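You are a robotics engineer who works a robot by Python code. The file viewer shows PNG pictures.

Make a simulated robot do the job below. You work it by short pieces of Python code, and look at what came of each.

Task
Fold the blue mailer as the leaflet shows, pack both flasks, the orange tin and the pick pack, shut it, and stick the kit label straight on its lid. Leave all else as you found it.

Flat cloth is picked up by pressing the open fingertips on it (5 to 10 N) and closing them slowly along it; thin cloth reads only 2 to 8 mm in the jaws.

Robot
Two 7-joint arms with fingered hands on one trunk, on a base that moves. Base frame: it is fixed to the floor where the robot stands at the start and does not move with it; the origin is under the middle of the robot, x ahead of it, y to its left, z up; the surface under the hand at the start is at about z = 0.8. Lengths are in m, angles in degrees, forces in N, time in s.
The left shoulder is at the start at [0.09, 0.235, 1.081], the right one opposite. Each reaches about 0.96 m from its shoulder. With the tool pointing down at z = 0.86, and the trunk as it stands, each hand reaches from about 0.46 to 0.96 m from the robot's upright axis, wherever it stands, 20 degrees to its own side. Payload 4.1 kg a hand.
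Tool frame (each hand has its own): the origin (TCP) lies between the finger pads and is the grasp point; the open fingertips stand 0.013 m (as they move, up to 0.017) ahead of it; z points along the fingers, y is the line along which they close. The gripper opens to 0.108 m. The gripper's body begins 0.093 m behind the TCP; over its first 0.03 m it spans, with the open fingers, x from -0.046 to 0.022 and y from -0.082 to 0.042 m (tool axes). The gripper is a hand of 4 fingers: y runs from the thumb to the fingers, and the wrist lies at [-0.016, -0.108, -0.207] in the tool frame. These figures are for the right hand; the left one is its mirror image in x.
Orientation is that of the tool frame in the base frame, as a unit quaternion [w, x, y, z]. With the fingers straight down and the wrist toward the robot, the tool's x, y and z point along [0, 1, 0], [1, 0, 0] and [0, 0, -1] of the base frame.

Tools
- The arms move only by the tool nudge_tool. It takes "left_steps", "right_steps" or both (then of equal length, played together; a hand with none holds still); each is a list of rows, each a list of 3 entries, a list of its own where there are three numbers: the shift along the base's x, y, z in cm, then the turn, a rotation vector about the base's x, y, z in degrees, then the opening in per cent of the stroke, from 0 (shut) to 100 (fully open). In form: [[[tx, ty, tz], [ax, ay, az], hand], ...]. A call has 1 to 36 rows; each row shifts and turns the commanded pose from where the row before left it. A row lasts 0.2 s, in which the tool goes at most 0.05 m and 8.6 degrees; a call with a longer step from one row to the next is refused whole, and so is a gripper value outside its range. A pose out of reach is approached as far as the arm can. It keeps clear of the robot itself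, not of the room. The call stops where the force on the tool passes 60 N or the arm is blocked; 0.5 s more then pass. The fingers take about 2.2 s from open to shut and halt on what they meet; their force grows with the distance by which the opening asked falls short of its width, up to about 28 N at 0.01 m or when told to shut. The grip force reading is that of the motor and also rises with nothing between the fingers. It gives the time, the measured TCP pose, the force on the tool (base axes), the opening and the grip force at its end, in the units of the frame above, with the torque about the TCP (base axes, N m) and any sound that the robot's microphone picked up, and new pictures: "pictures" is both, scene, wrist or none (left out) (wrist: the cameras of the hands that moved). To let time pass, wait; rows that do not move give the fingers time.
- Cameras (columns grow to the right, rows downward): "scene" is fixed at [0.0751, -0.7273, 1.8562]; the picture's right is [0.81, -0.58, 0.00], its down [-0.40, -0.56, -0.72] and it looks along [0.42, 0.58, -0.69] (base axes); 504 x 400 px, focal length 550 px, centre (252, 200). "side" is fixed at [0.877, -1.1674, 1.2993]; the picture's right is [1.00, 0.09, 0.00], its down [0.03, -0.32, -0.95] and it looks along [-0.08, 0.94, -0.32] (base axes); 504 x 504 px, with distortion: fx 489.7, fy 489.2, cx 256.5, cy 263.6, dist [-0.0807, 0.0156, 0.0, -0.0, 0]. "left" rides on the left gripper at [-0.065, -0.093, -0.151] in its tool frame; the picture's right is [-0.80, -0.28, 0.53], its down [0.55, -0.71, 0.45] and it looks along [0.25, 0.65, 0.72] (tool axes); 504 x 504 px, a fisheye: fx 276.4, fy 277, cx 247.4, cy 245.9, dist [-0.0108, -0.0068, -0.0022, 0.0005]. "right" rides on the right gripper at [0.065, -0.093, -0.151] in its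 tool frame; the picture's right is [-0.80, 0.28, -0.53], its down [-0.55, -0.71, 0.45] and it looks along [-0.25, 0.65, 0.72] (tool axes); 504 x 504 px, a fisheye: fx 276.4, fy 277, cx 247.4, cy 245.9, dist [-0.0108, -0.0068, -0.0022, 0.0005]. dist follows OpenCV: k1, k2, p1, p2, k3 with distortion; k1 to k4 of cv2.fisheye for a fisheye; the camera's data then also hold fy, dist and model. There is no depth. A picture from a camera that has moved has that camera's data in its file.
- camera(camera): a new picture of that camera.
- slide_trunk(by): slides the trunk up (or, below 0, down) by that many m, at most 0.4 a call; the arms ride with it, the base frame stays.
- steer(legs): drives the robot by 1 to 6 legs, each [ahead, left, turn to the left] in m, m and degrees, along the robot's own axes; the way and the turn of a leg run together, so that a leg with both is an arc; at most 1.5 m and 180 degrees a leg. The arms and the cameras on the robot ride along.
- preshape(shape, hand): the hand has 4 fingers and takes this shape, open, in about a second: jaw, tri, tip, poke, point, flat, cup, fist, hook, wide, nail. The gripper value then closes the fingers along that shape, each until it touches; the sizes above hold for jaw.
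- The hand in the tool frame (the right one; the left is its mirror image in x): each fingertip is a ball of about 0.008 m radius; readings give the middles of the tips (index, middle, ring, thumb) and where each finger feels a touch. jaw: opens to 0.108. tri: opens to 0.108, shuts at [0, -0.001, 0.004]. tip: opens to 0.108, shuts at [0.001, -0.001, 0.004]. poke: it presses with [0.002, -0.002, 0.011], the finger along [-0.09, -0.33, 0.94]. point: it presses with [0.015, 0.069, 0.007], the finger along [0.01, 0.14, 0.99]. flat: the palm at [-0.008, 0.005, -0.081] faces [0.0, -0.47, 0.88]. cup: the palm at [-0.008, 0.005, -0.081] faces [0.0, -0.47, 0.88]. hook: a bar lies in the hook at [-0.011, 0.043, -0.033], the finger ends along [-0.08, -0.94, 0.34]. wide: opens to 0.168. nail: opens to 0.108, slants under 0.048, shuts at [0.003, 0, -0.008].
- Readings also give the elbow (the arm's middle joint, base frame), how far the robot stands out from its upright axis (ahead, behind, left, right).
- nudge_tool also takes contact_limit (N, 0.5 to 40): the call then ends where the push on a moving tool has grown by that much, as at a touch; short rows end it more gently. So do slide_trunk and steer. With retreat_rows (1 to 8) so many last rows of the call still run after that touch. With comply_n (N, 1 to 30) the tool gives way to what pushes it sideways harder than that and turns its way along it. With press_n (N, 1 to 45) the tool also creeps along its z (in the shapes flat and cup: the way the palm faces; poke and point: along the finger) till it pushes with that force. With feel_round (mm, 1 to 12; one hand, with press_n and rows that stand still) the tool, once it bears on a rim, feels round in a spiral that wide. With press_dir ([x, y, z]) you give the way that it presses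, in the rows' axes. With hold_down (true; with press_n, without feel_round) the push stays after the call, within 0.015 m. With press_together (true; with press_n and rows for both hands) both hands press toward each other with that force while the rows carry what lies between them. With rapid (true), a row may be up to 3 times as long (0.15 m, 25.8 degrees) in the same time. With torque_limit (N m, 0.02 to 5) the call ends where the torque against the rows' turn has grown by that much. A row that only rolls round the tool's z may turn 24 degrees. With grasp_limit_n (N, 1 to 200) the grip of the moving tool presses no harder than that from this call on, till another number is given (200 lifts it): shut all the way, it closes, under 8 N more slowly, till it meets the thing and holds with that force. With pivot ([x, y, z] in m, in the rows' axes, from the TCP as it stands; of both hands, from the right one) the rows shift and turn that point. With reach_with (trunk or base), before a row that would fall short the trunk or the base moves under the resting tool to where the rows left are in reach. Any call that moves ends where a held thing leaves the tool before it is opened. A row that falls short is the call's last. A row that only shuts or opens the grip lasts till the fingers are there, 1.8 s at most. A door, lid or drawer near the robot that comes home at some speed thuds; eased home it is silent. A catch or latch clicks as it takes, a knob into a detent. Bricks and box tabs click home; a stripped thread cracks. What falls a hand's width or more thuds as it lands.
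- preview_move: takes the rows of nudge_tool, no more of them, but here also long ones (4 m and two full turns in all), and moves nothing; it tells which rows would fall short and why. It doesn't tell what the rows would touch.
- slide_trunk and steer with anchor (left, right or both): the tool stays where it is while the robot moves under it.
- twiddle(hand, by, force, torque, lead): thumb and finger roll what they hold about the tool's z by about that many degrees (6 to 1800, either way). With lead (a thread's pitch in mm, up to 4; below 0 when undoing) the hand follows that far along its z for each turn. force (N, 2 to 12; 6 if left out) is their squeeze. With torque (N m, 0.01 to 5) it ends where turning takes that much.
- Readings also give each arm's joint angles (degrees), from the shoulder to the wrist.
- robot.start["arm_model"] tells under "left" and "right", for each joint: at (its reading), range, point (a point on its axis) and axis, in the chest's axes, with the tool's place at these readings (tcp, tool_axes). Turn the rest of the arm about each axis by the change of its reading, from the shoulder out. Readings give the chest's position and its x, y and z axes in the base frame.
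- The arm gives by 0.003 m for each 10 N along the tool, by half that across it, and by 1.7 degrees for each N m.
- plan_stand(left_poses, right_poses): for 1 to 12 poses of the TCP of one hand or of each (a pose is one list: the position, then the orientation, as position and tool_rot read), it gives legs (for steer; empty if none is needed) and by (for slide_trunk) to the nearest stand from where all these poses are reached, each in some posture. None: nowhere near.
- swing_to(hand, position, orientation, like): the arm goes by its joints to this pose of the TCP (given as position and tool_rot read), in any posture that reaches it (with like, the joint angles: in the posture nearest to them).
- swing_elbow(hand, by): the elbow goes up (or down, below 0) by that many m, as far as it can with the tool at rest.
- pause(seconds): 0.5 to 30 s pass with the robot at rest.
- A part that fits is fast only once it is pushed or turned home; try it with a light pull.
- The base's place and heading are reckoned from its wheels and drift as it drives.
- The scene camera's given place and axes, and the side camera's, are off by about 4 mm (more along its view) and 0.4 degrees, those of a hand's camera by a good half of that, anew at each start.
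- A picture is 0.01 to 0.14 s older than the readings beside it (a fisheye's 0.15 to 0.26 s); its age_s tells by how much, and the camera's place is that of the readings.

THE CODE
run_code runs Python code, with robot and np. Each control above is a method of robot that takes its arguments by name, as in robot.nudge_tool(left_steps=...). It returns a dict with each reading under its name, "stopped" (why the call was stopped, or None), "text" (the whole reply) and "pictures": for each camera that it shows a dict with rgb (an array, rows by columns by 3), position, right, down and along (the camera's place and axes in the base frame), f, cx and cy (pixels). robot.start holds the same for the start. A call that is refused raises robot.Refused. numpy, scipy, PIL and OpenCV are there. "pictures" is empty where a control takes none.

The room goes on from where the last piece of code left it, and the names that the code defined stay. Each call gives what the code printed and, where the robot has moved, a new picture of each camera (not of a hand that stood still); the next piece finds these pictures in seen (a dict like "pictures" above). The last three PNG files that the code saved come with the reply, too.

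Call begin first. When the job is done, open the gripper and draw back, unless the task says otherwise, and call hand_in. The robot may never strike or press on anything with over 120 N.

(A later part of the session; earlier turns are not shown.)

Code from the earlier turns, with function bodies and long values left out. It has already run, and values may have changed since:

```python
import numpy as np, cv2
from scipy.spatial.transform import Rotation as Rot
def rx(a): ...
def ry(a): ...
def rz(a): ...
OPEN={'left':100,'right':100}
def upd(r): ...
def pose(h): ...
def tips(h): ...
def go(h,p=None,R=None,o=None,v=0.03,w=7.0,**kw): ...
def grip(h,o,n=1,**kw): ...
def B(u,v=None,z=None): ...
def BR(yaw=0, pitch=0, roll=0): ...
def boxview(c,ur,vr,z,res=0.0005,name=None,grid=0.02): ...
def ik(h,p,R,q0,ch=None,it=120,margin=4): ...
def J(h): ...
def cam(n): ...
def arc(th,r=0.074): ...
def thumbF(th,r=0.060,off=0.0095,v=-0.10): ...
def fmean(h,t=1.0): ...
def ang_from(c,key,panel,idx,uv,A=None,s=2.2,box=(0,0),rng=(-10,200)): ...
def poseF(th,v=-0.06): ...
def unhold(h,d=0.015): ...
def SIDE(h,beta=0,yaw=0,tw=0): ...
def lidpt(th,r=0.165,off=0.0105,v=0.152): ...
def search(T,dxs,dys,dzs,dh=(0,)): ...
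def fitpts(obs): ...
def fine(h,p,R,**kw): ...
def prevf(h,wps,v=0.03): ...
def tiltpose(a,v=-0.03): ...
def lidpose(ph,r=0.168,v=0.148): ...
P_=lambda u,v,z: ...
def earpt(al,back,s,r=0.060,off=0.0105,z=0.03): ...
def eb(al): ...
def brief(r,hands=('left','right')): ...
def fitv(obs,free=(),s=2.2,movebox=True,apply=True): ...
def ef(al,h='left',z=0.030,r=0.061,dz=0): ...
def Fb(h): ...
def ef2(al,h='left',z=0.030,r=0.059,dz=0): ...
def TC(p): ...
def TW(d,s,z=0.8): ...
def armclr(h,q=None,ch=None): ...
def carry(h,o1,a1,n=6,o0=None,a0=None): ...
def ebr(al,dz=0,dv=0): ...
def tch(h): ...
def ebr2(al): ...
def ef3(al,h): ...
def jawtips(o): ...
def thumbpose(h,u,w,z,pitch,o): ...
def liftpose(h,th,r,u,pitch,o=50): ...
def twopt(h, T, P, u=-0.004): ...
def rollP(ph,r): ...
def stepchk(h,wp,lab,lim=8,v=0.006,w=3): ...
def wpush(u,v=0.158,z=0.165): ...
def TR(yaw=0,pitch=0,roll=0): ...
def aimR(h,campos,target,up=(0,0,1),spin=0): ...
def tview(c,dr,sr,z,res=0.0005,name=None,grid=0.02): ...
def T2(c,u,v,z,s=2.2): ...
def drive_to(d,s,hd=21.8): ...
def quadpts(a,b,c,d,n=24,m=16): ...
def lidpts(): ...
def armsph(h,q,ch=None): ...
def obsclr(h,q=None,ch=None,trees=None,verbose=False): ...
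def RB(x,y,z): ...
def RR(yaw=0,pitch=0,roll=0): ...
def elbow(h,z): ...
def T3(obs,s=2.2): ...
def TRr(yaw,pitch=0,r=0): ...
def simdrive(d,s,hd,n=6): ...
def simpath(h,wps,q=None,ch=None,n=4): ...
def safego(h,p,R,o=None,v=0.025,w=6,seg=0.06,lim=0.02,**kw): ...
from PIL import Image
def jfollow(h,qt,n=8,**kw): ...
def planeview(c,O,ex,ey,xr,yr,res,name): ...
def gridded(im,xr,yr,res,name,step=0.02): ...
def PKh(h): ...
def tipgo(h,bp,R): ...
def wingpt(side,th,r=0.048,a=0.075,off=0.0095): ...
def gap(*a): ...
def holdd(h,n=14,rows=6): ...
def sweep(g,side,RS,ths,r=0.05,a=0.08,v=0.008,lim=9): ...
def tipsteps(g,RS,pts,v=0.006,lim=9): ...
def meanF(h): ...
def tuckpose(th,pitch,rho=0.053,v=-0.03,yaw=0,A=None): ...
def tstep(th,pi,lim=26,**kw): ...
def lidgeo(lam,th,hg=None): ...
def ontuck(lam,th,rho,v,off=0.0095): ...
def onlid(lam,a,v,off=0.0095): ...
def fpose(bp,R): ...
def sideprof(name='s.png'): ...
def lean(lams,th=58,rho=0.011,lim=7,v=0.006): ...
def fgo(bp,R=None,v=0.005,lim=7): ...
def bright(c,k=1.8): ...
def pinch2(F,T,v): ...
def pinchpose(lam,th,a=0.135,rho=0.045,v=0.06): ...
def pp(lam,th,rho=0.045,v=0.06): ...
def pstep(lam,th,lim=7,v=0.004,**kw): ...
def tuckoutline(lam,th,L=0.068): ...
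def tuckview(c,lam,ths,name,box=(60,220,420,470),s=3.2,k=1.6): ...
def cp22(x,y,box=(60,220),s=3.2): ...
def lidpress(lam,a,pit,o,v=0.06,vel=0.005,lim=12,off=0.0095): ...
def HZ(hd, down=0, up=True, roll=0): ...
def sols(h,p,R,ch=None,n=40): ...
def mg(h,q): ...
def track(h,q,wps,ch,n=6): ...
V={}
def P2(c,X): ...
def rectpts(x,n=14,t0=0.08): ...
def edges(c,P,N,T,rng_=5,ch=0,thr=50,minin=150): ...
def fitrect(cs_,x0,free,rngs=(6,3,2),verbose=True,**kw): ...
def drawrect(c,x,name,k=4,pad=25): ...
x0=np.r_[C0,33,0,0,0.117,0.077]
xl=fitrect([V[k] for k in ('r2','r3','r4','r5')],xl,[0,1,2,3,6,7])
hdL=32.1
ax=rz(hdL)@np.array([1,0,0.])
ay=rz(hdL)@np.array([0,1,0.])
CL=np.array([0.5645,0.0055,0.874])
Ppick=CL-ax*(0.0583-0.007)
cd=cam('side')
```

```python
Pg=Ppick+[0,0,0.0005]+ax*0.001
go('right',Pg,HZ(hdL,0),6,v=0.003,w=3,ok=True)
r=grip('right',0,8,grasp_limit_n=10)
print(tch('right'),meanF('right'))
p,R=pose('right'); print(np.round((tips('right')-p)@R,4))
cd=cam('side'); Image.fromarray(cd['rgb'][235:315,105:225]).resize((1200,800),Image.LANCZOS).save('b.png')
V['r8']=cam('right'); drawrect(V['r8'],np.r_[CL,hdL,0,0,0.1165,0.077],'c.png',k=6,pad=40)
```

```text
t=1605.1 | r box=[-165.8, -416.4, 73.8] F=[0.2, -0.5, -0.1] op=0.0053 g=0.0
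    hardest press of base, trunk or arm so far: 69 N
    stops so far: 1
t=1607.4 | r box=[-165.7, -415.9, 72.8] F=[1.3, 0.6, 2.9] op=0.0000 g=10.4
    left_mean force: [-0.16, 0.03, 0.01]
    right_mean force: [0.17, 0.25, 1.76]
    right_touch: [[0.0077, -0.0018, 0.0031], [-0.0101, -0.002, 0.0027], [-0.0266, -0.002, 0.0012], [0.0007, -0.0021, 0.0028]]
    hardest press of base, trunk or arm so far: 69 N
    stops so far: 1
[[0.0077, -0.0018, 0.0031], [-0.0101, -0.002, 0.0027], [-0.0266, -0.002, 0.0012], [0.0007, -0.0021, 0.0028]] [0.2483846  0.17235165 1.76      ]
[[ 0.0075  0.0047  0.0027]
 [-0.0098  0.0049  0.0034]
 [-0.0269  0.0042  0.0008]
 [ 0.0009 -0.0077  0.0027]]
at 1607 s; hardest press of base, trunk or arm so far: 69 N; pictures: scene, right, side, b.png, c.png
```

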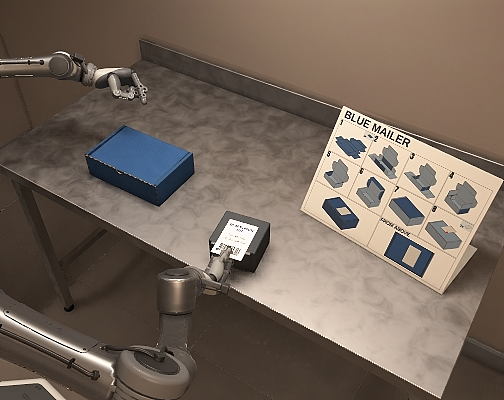

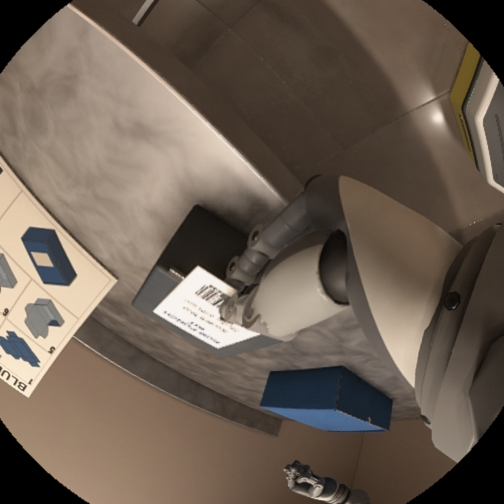

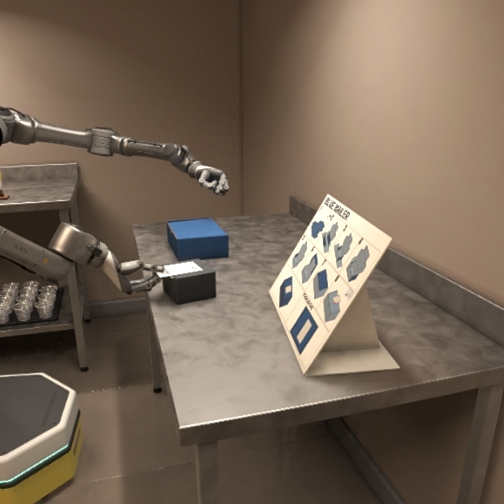

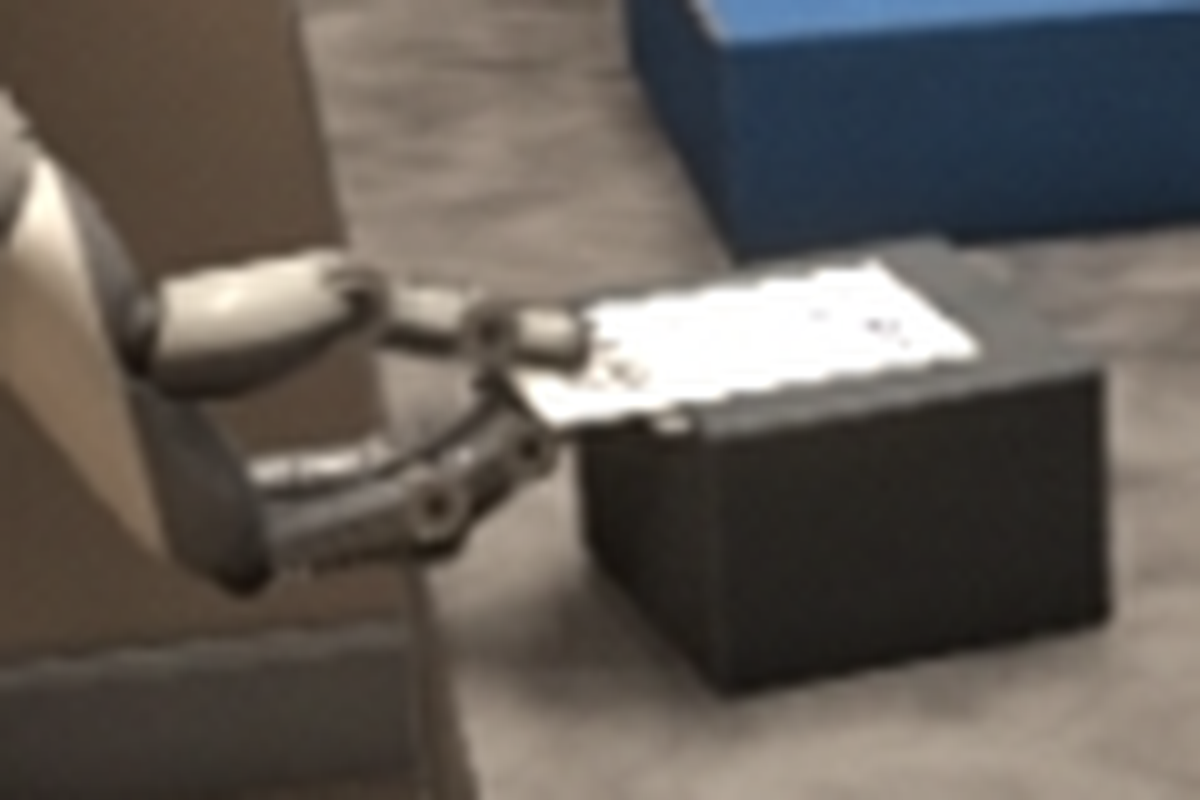

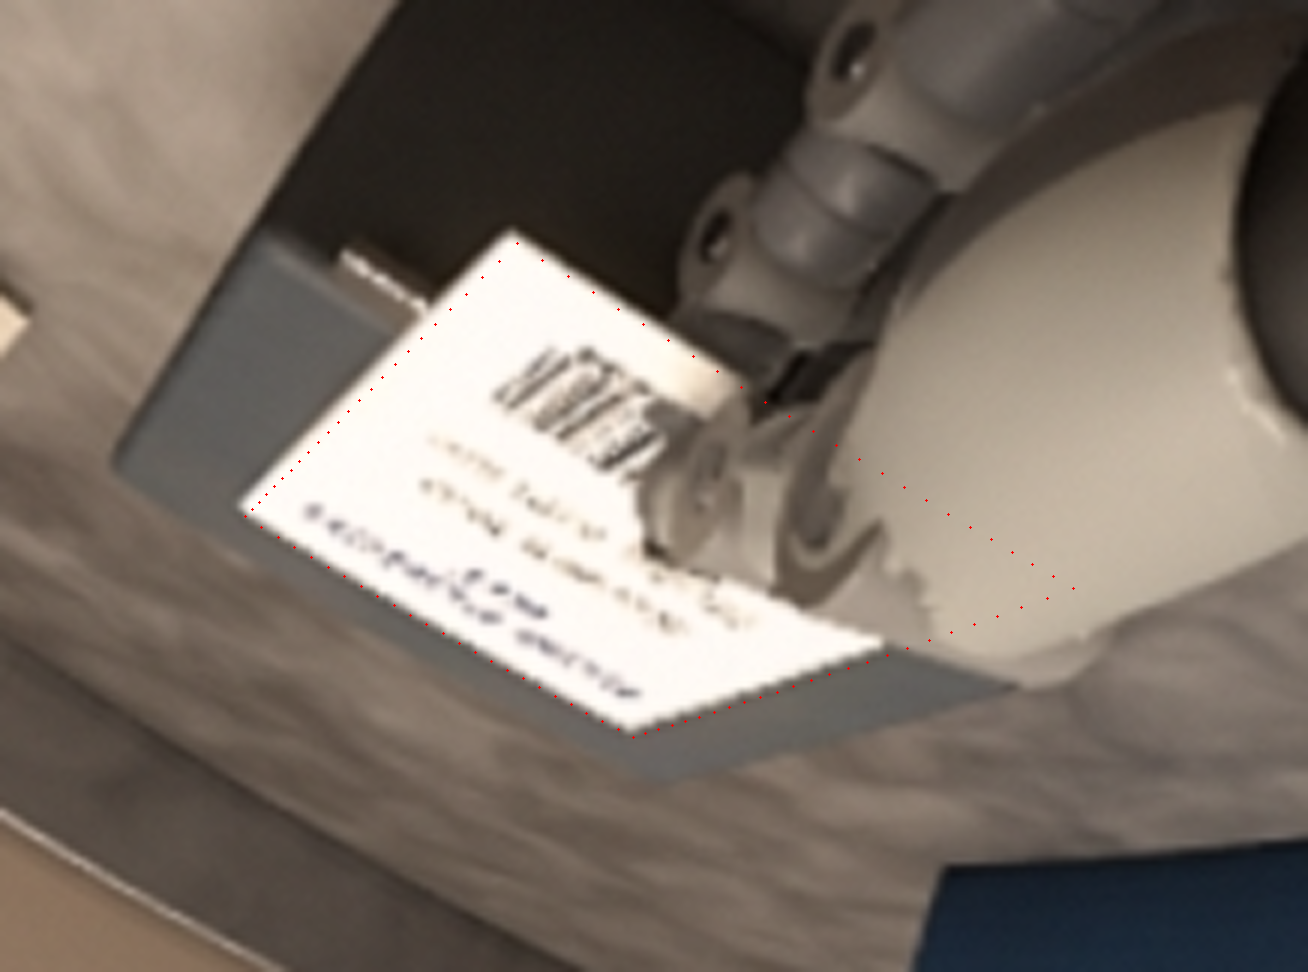

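```python
def still(h,n=3):
    r=upd(robot.nudge_tool(**{h+'_steps':[[[0,0,0],[0,0,0],OPEN[h]]]*n})); return r
def heard(r): return [l for l in r['text'].split('\n') if 'heard' in l or 'sound' in l]
def rawstep(h,d,rv=(0,0,0),n=2,**kw):
    d=np.array(d,float)*100/n; rv=np.array(rv,float)/n
    rows=[[d.tolist(),rv.tolist(),OPEN[h]]]*n+[[[0,0,0],[0,0,0],OPEN[h]]]*3
    r=upd(robot.nudge_tool(**{h+'_steps':rows},**kw)); return r
for k in range(4):
    r=rawstep('right',-ax*0.001+[0,0,0.0005])
    F=np.array(r['right_mean force']); print(k,r['stopped'],np.round([F@ax,F@ay,F[2]],2),np.round((pose('right')[0]-Pg)@np.c_[ax,ay,[0,0,1]]*1000,1),tch('right'),heard(r))
    if np.linalg.norm(F)>7: break
cd=cam('side'); Image.fromarray(cd['rgb'][235:315,105:225]).resize((1200,800),Image.LANCZOS).save('b.png')
V['r9']=cam('right'); drawrect(V['r9'],np.r_[CL,hdL,0,0,0.1165,0.077],'c.png',k=6,pad=40)
```

```text
0 None [ 1.85 -1.34  1.95] [ 0.7  0.  -1.5] [[0.0085, -0.0012, 0.0035], [-0.0101, -0.0023, 0.0027], [-0.0285, -0.0024, 0.0016], [0.0014, -0.0024, 0.0045]] []
1 None [3.13 0.25 2.77] [ 0.6 -0.1 -1.6] [[0.0077, -0.0022, 0.0038], [-0.0105, -0.0027, 0.0033], [-0.0271, -0.0022, 0.001], [0.0013, -0.0022, 0.0023]] []
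2 None [ 0.15 -0.27  0.91] [-3.  -1.8 -0.9] [[0.008, -0.0003, 0.0035], [-0.0088, -0.0014, 0.0035], [-0.0271, -0.0024, 0.001], [0.0005, -0.002, 0.0039]] []
3 None [ 0.02 -0.18  0.74] [-4.4 -1.1  0.2] [[0.0077, -0.0011, 0.0039], [-0.0092, -0.0019, 0.0032], [-0.0261, -0.0025, -0.0001], [0.001, -0.0019, 0.0037]] []
at 1614 s; hardest press of base, trunk or arm so far: 69 N; pictures: scene, right, side, b.png, c.png
```

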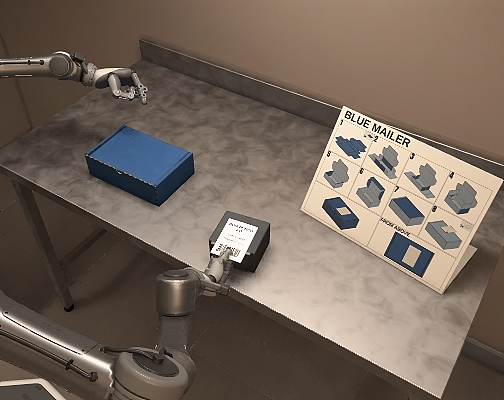

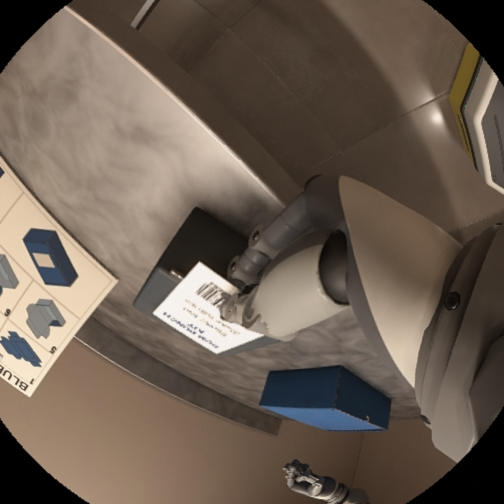

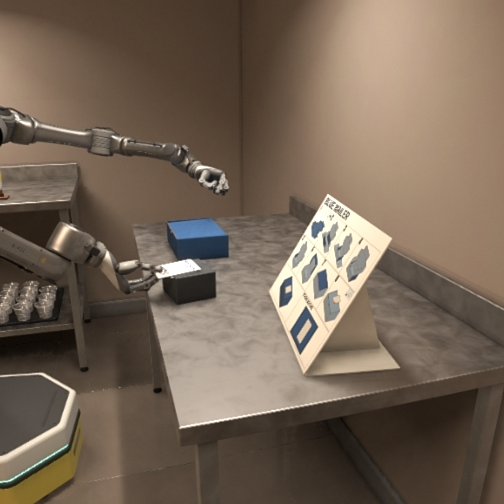

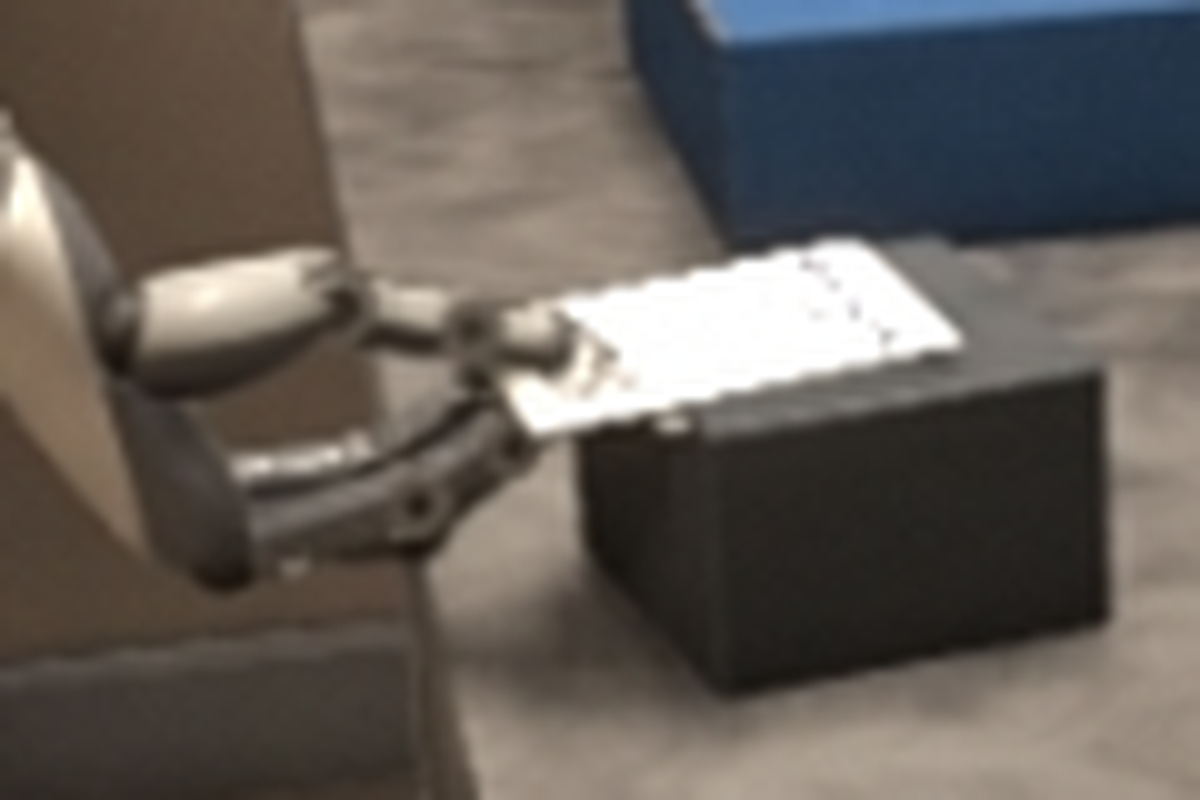

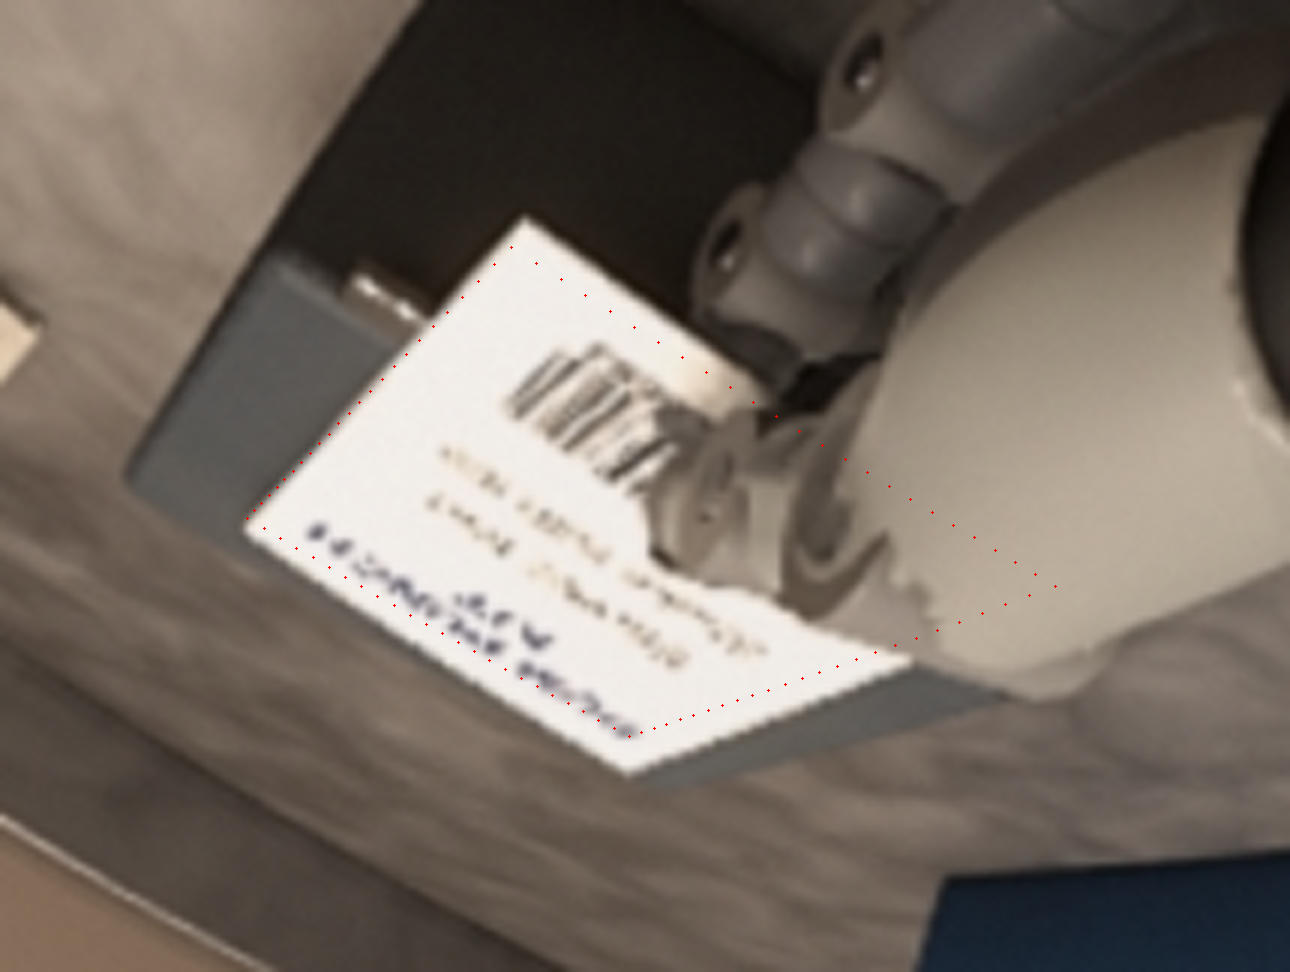

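```python
r=rawstep('right',-ax*0.004+[0,0,0.008],n=4); print(r['stopped'],r['right_mean force'],tch('right'))
r=rawstep('right',-ax*0.01+[0,0,0.05],n=8); print(r['stopped'],r['right_mean force'],tch('right'))
upd(robot.pause(seconds=1))
cd=cam('side'); Image.fromarray(cd['rgb'][215:315,95:225]).resize((1300,1000),Image.LANCZOS).save('b.png')
V['r10']=cam('right'); p,R=pose('right')
drawrect(V['r10'],np.r_[p+ax*0.051+[0,0,0.001],hdL,0,0,0.1165,0.077],'c.png',k=6,pad=40)
```

```text
None [0.27, -0.11, -0.15] [[0.0098, -0.0009, 0.0043], [-0.0091, -0.0016, 0.0033], [-0.0273, -0.003, 0.0003], [0.0008, -0.0025, 0.0028]]
None [-0.28, 0.04, 0.22] [[0.0089, -0.0006, 0.0041], [-0.0088, -0.0018, 0.0036], [-0.0265, -0.0032, 0.001], [0.0012, -0.0008, 0.0028]]
at 1619 s; hardest press of base, trunk or arm so far: 69 N; pictures: scene, right, side, b.png, c.png
```

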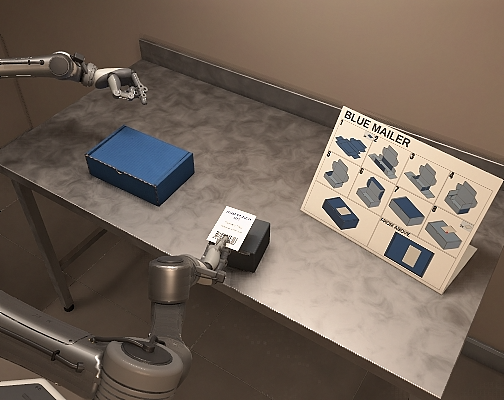

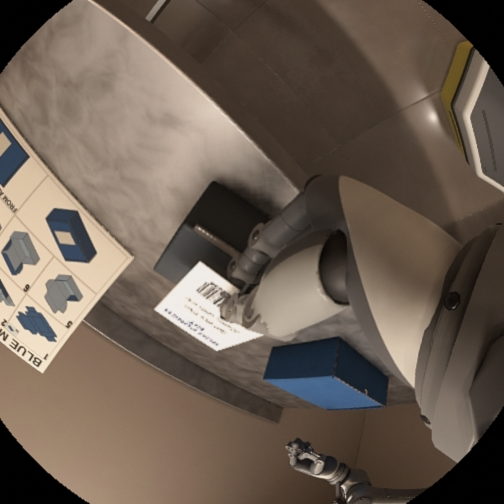

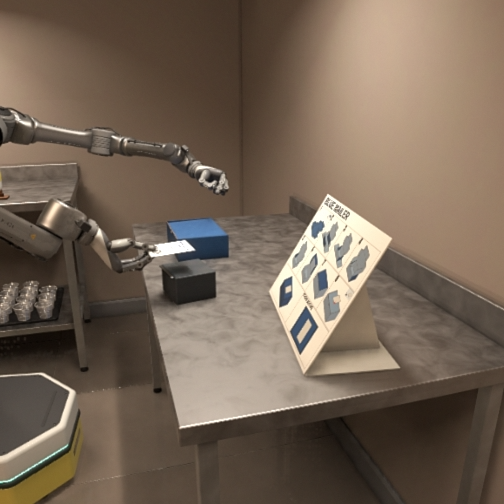

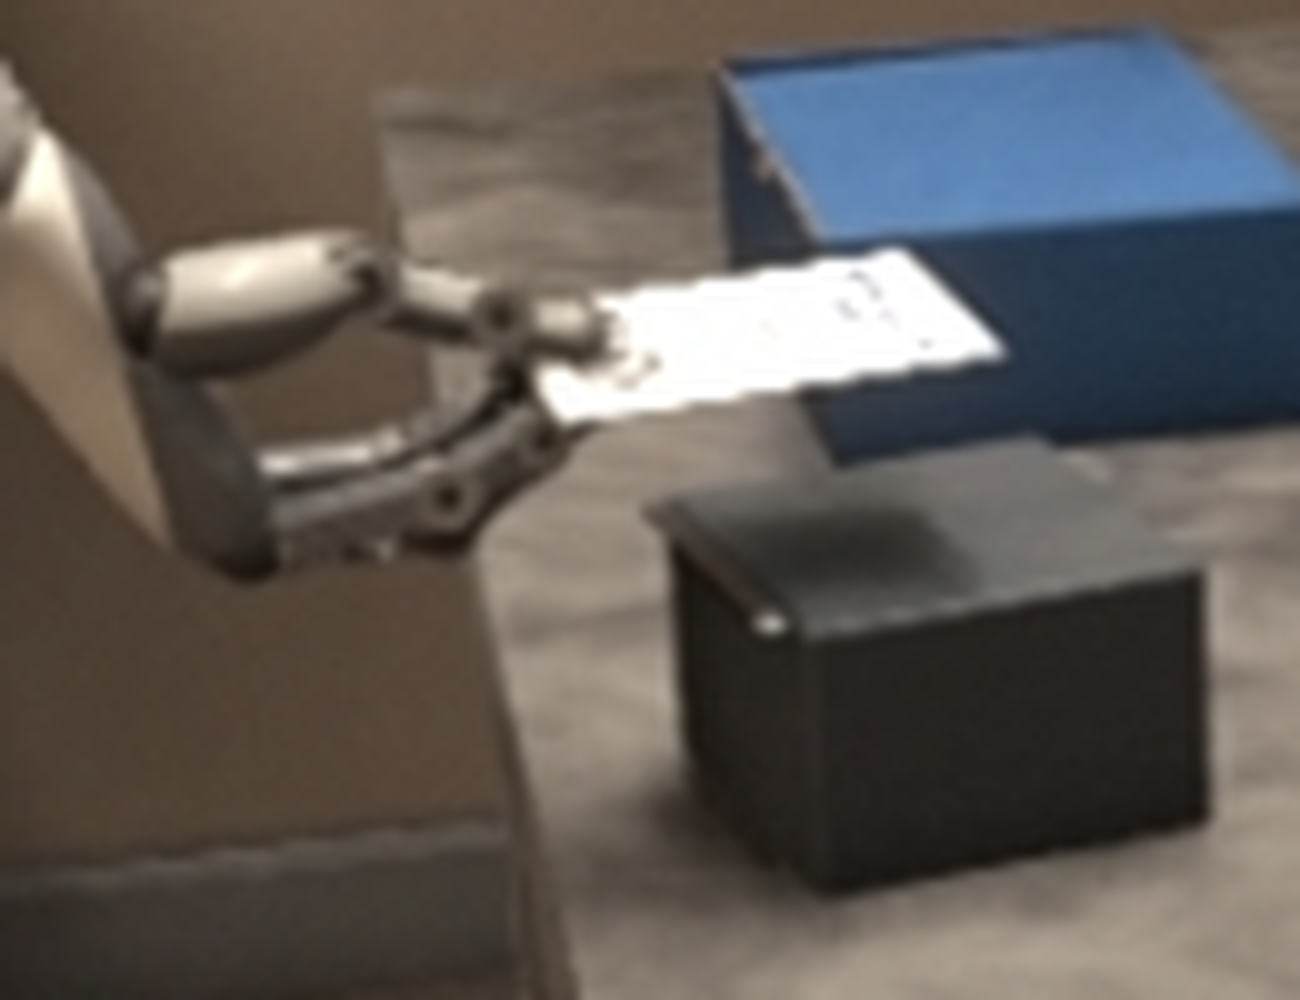

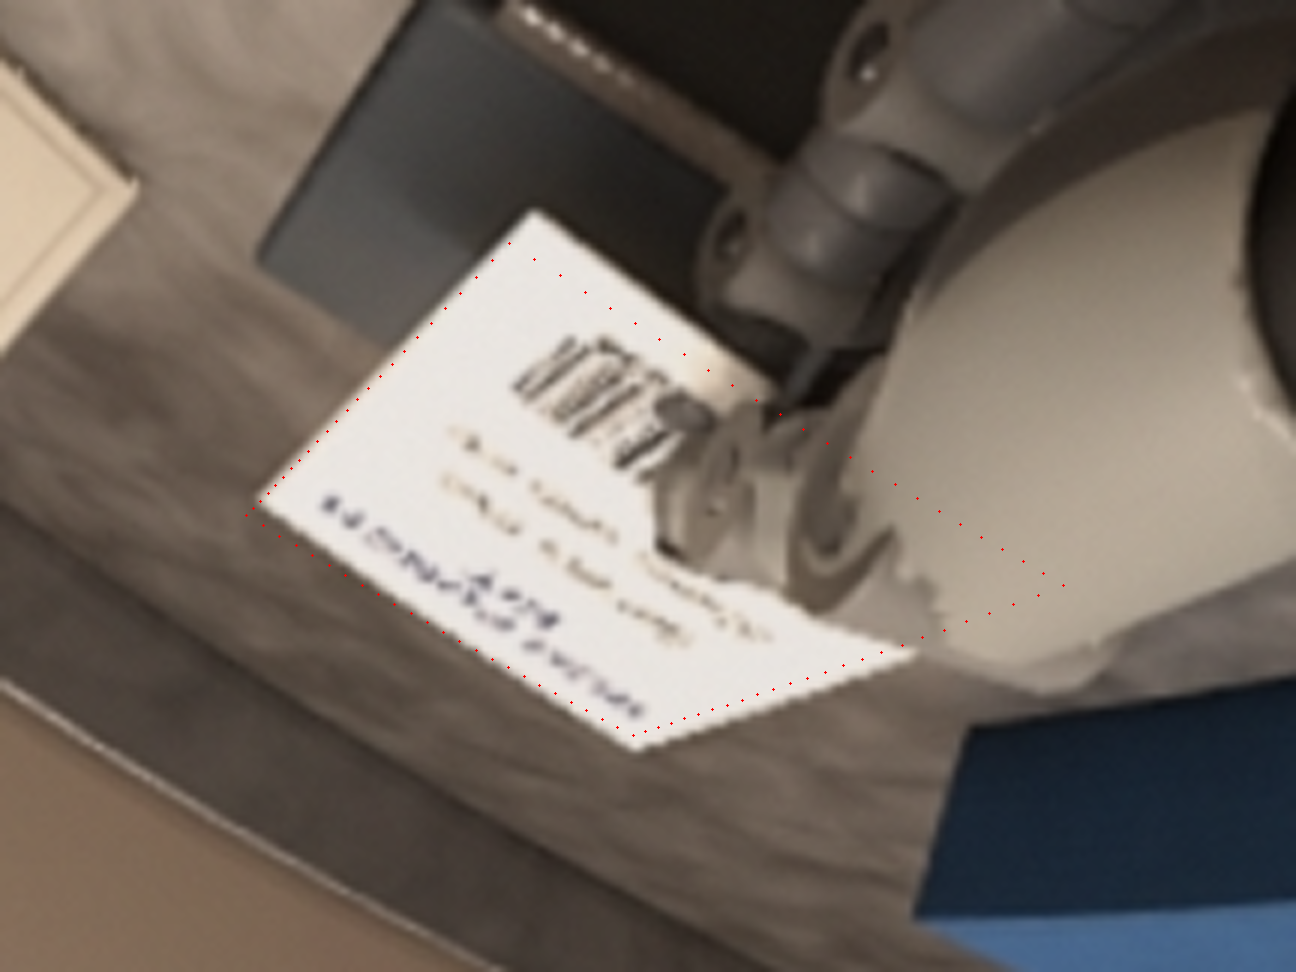

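```python
print(PKh('left'),OPEN)
for yaw,pit in ((-90,20),(-70,20),(-50,20),(-70,35),(-90,40)):
    R=BR(yaw,pit); 
    wps=[(B(0.05,-0.02,0.17)-R@PKh('left'),R),(B(0.05,-0.02,0.078)-R@PKh('left'),R)]
    o=track('left',J('left'),wps,None,n=8)
    qr,e=ik('right',B(-0.048,-0.02,0.10),HZ(21,13),np.array([77,13,-90,96,38,-67,-85.]))
    c,r_=armsph('right',qr); cl,rl=armsph('left',o[1][2])
    g=(np.linalg.norm(c[:,None]-cl[None],axis=2)-r_[:,None]-rl[None]).min()
    print(yaw,pit,[(round(m),round(E,3),np.round(q).astype(int).tolist()) for m,E,q in o],round(g,3),round(armclr('left',o[1][2]),3))
p,R=pose('right')
simpath('right',[(p+[0,0,0.03],R),(B(-0.075,-0.2,0.17),HZ(25,5)),(B(-0.048,-0.02,0.16),HZ(21,13)),(B(-0.048,-0.02,0.10),HZ(21,13))],n=5)
```

```text
[-0.0023  0.0011  0.0033] {'left': 100.0, 'right': 0}
-90 20 [(42, np.float64(0.0), [72, 26, -41, 44, 110, -70, -66]), (19, np.float64(0.002), [71, 14, -19, 22, 90, -75, -82])] 0.079 0.184
-70 20 [(56, np.float64(0.0), [67, 39, -55, 73, 99, -42, -30]), (56, np.float64(0.0), [61, 33, -55, 65, 100, -39, -41])] 0.079 0.183
-50 20 [(57, np.float64(0.0), [72, 46, -79, 87, 55, -23, 34]), (58, np.float64(0.0), [64, 40, -79, 80, 48, -18, 33])] 0.03 0.183
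-70 35 [(57, np.float64(0.0), [56, 37, -42, 75, 106, -38, -45]), (53, np.float64(0.0), [52, 30, -39, 64, 109, -40, -60])] 0.075 0.133
-90 40 [(32, np.float64(0.0), [67, 23, -24, 34, 117, -75, -81]), (14, np.float64(0.018), [67, 14, 4, 16, 90, -81, -96])] 0.064 0.121
{'leaf': 0.34, 'lid': 0.317, 'disp': 0.037, 'wall': 0.705} 0.0001 [40, 90, -79, 121, -11, -24, -82] 1.22
{'leaf': 0.33, 'lid': 0.089, 'disp': 0.027, 'wall': 0.593} 0.0 [66, 54, -88, 120, 18, -64, -88] 1.16
{'leaf': 0.377, 'lid': 0.046, 'disp': 0.139, 'wall': 0.563} 0.0 [76, 27, -87, 104, 34, -78, -84] 1.15
{'leaf': 0.467, 'lid': 0.002, 'disp': 0.203, 'wall': 0.564} 0.0002 [71, 24, -90, 99, 29, -74, -83] 1.12
at 1619 s; hardest press of base, trunk or arm so far: 69 N; pictures: none, as the robot has not moved
```

```python
RL=BR(-70,20)
safego('left',B(0.06,0.0,0.18)-RL@PKh('left'),RL,None,v=0.03,lim=0.02)
p,R=pose('right')
safego('right',p+[0,0,0.04],HZ(hdL,0),None,v=0.02,lim=0.0)
safego('right',B(-0.075,-0.2,0.18),HZ(25,5),None,v=0.025,w=4,lim=0.0)
print(tch('right'))
safego('right',B(-0.06,-0.06,0.16),HZ(21,13),None,v=0.025,w=4,lim=0.0)
upd(robot.pause(seconds=1)); print(tch('right'))
V['r11']=cam('right'); V['l11']=cam('left')
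Image.fromarray(V['r11']['rgb']).resize((1008,1008),Image.LANCZOS).save('r.png')
Image.fromarray(V['l11']['rgb']).resize((1008,1008),Image.LANCZOS).save('l.png')
```

```text
left [0.251  0.0236 0.9832] {'leaf': 0.463, 'lid': 0.105, 'disp': 0.333, 'wall': 0.416, 'table': 0.289} [67, 40, -53, 73, 101, -45, -33] 1.1457
right [-3.000e-04 -3.936e-01  9.713e-01] {'leaf': 0.354, 'lid': 0.323, 'disp': 0.056, 'wall': 0.707, 'table': 0.296} [42, 91, -80, 123, -9, -24, -83] 1.2388
right [ 0.1141 -0.1751  0.9772] {'leaf': 0.359, 'lid': 0.096, 'disp': 0.11, 'wall': 0.594, 'table': 0.262} [67, 55, -89, 121, 18, -65, -87] 1.1698
[[0.0091, -0.0003, 0.005], [-0.0091, -0.0025, 0.0028], [-0.0275, -0.0032, 0.0007], [0.0005, -0.0011, 0.0025]]
right [ 0.1276 -0.0337  0.9613] {'leaf': 0.456, 'lid': 0.057, 'disp': 0.235, 'wall': 0.58, 'table': 0.263} [74, 33, -88, 111, 32, -78, -83] 1.1583
[[0.009, -0.0002, 0.0041], [-0.0096, -0.0022, 0.0035], [-0.0273, -0.0027, 0.0009], [0.0009, -0.0022, 0.0029]]
at 1636 s; hardest press of base, trunk or arm so far: 69 N; pictures: scene, right, left, side, r.png, l.png
```

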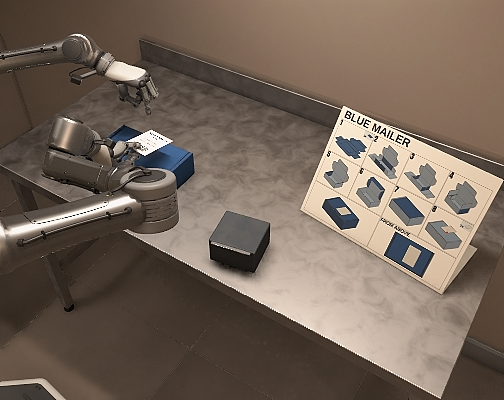

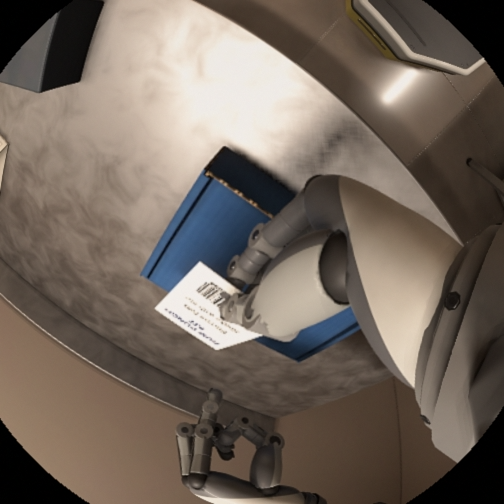

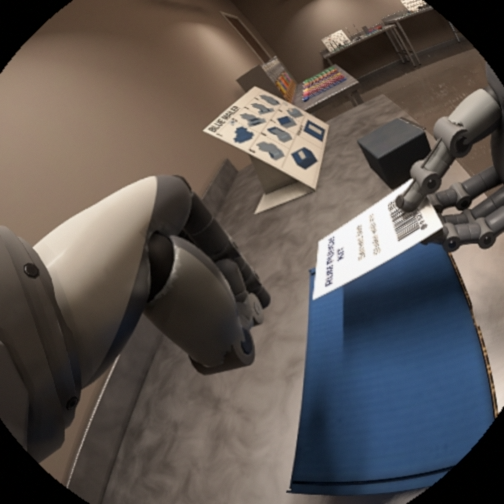

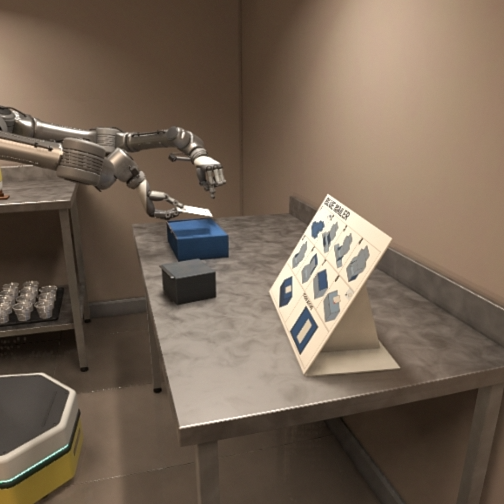

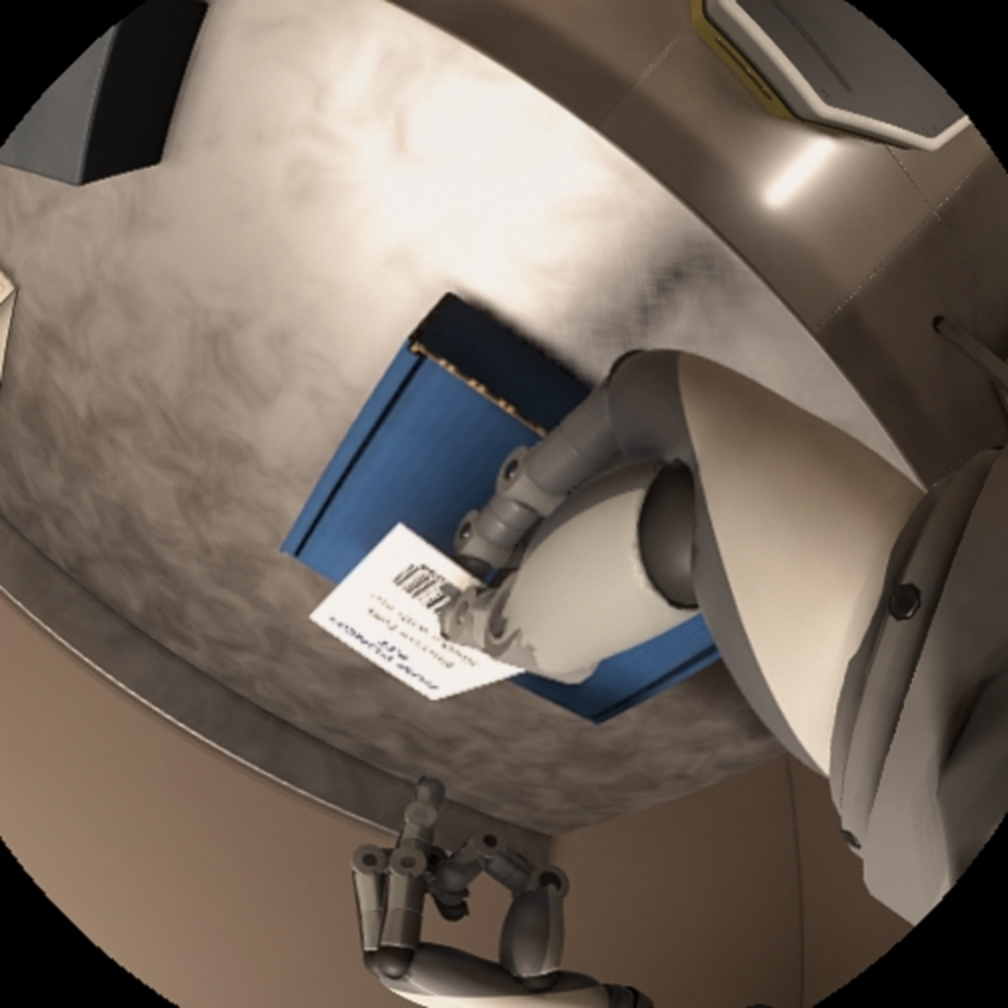

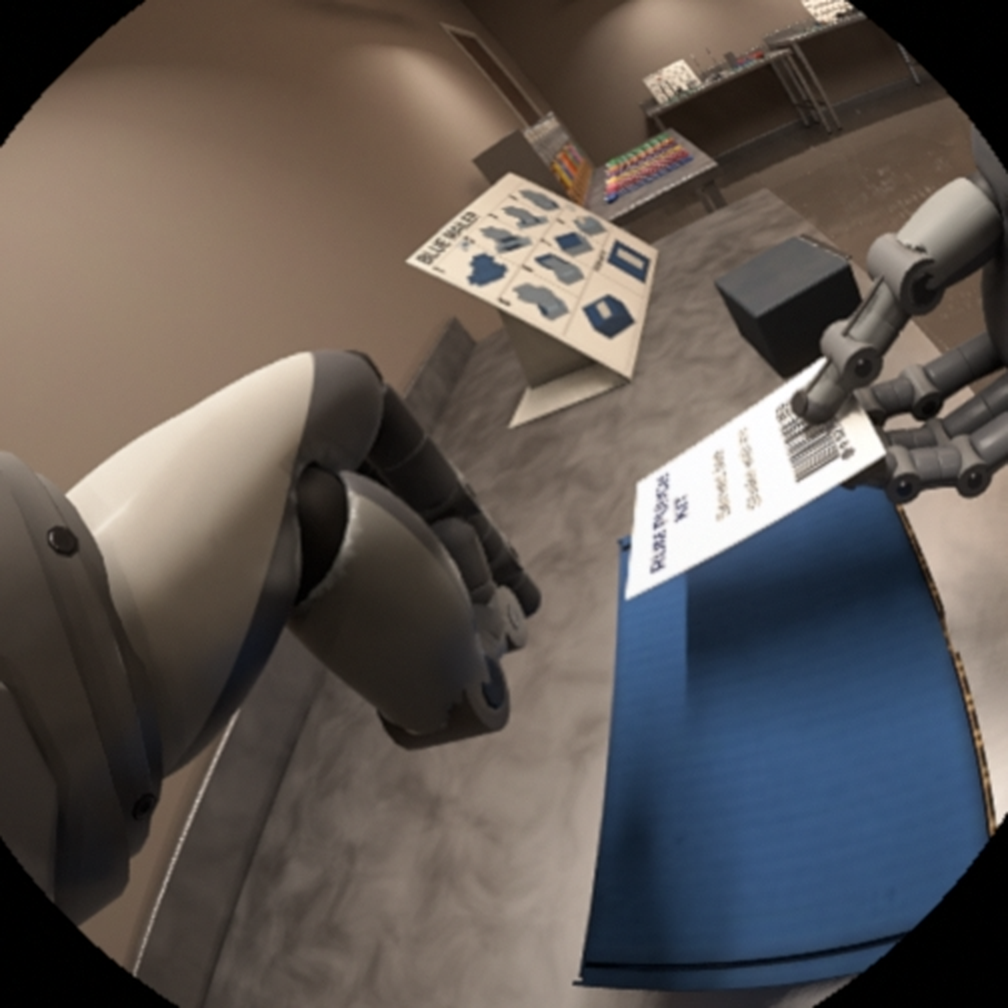

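```python
def rectR(x): return rz(x[3])@ry(x[4])@rx(x[5])
def torect(C,R,L=0.1165,W=0.077):
    a=Rot.from_matrix(R).as_euler('ZYX',degrees=True); return np.r_[C,a,L,W]
p,R=pose('right'); Rl=R@HZ(0,0).T
x=torect(p+Rl@[0.051,0,0.001],Rl@rx(4))
xr=fitrect([V['r11']],x,[0,1,2,3,4,5],rngs=(8,4,2),minin=190)
xl_=fitrect([V['l11']],x,[0,1,2,3,4,5],rngs=(12,6,3,2),minin=200)
xb=fitrect([V['r11'],V['l11']],xr,[0,1,2,3,4,5],rngs=(8,4,3),minin=200)
for x_ in (xr,xl_,xb):
    print('in hand',np.round(Rl.T@(x_[:3]-p)*1000,1),np.round(Rot.from_matrix(Rl.T@rectR(x_)).as_euler('ZYX',degrees=True),1))
a=drawrect(V['r11'],xb,'a.png',k=5); b=drawrect(V['l11'],xb,'b.png',k=5)
ims=[boxview(V[k],(-0.11,0.11),(-0.15,0.15),0.0755,0.0005,None,0.02) for k in ('r11','l11','r0','l0')]
ims=[np.array(i) for i in ims]
Image.fromarray(np.vstack([np.hstack(ims[:2]),np.hstack(ims[2:])])).save('c.png')
```

```text
[0.5376, 0.3675, 0.951, 21.0746, 13.0762, 4.2648, 0.1165, 0.077] [43] med 0.01 rms 0.05
[0.5348, 0.3661, 0.9486, 20.9932, 13.515, 3.9898, 0.1165, 0.077] [47] med 0.09 rms 0.11
[0.5347, 0.3674, 0.9497, 21.6641, 12.7532, 4.5667, 0.1165, 0.077] [36, 47] med 0.51 rms 1.26
in hand [49.5 -0.4  2.6] [0.1 0.3 4. ]
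in hand [47.1 -0.7 -0.4] [0.  0.8 3.8]
in hand [47.1  0.5  0.7] [0.7 0.  4.2]
at 1636 s; hardest press of base, trunk or arm so far: 69 N; pictures: a.png, b.png, c.png
```

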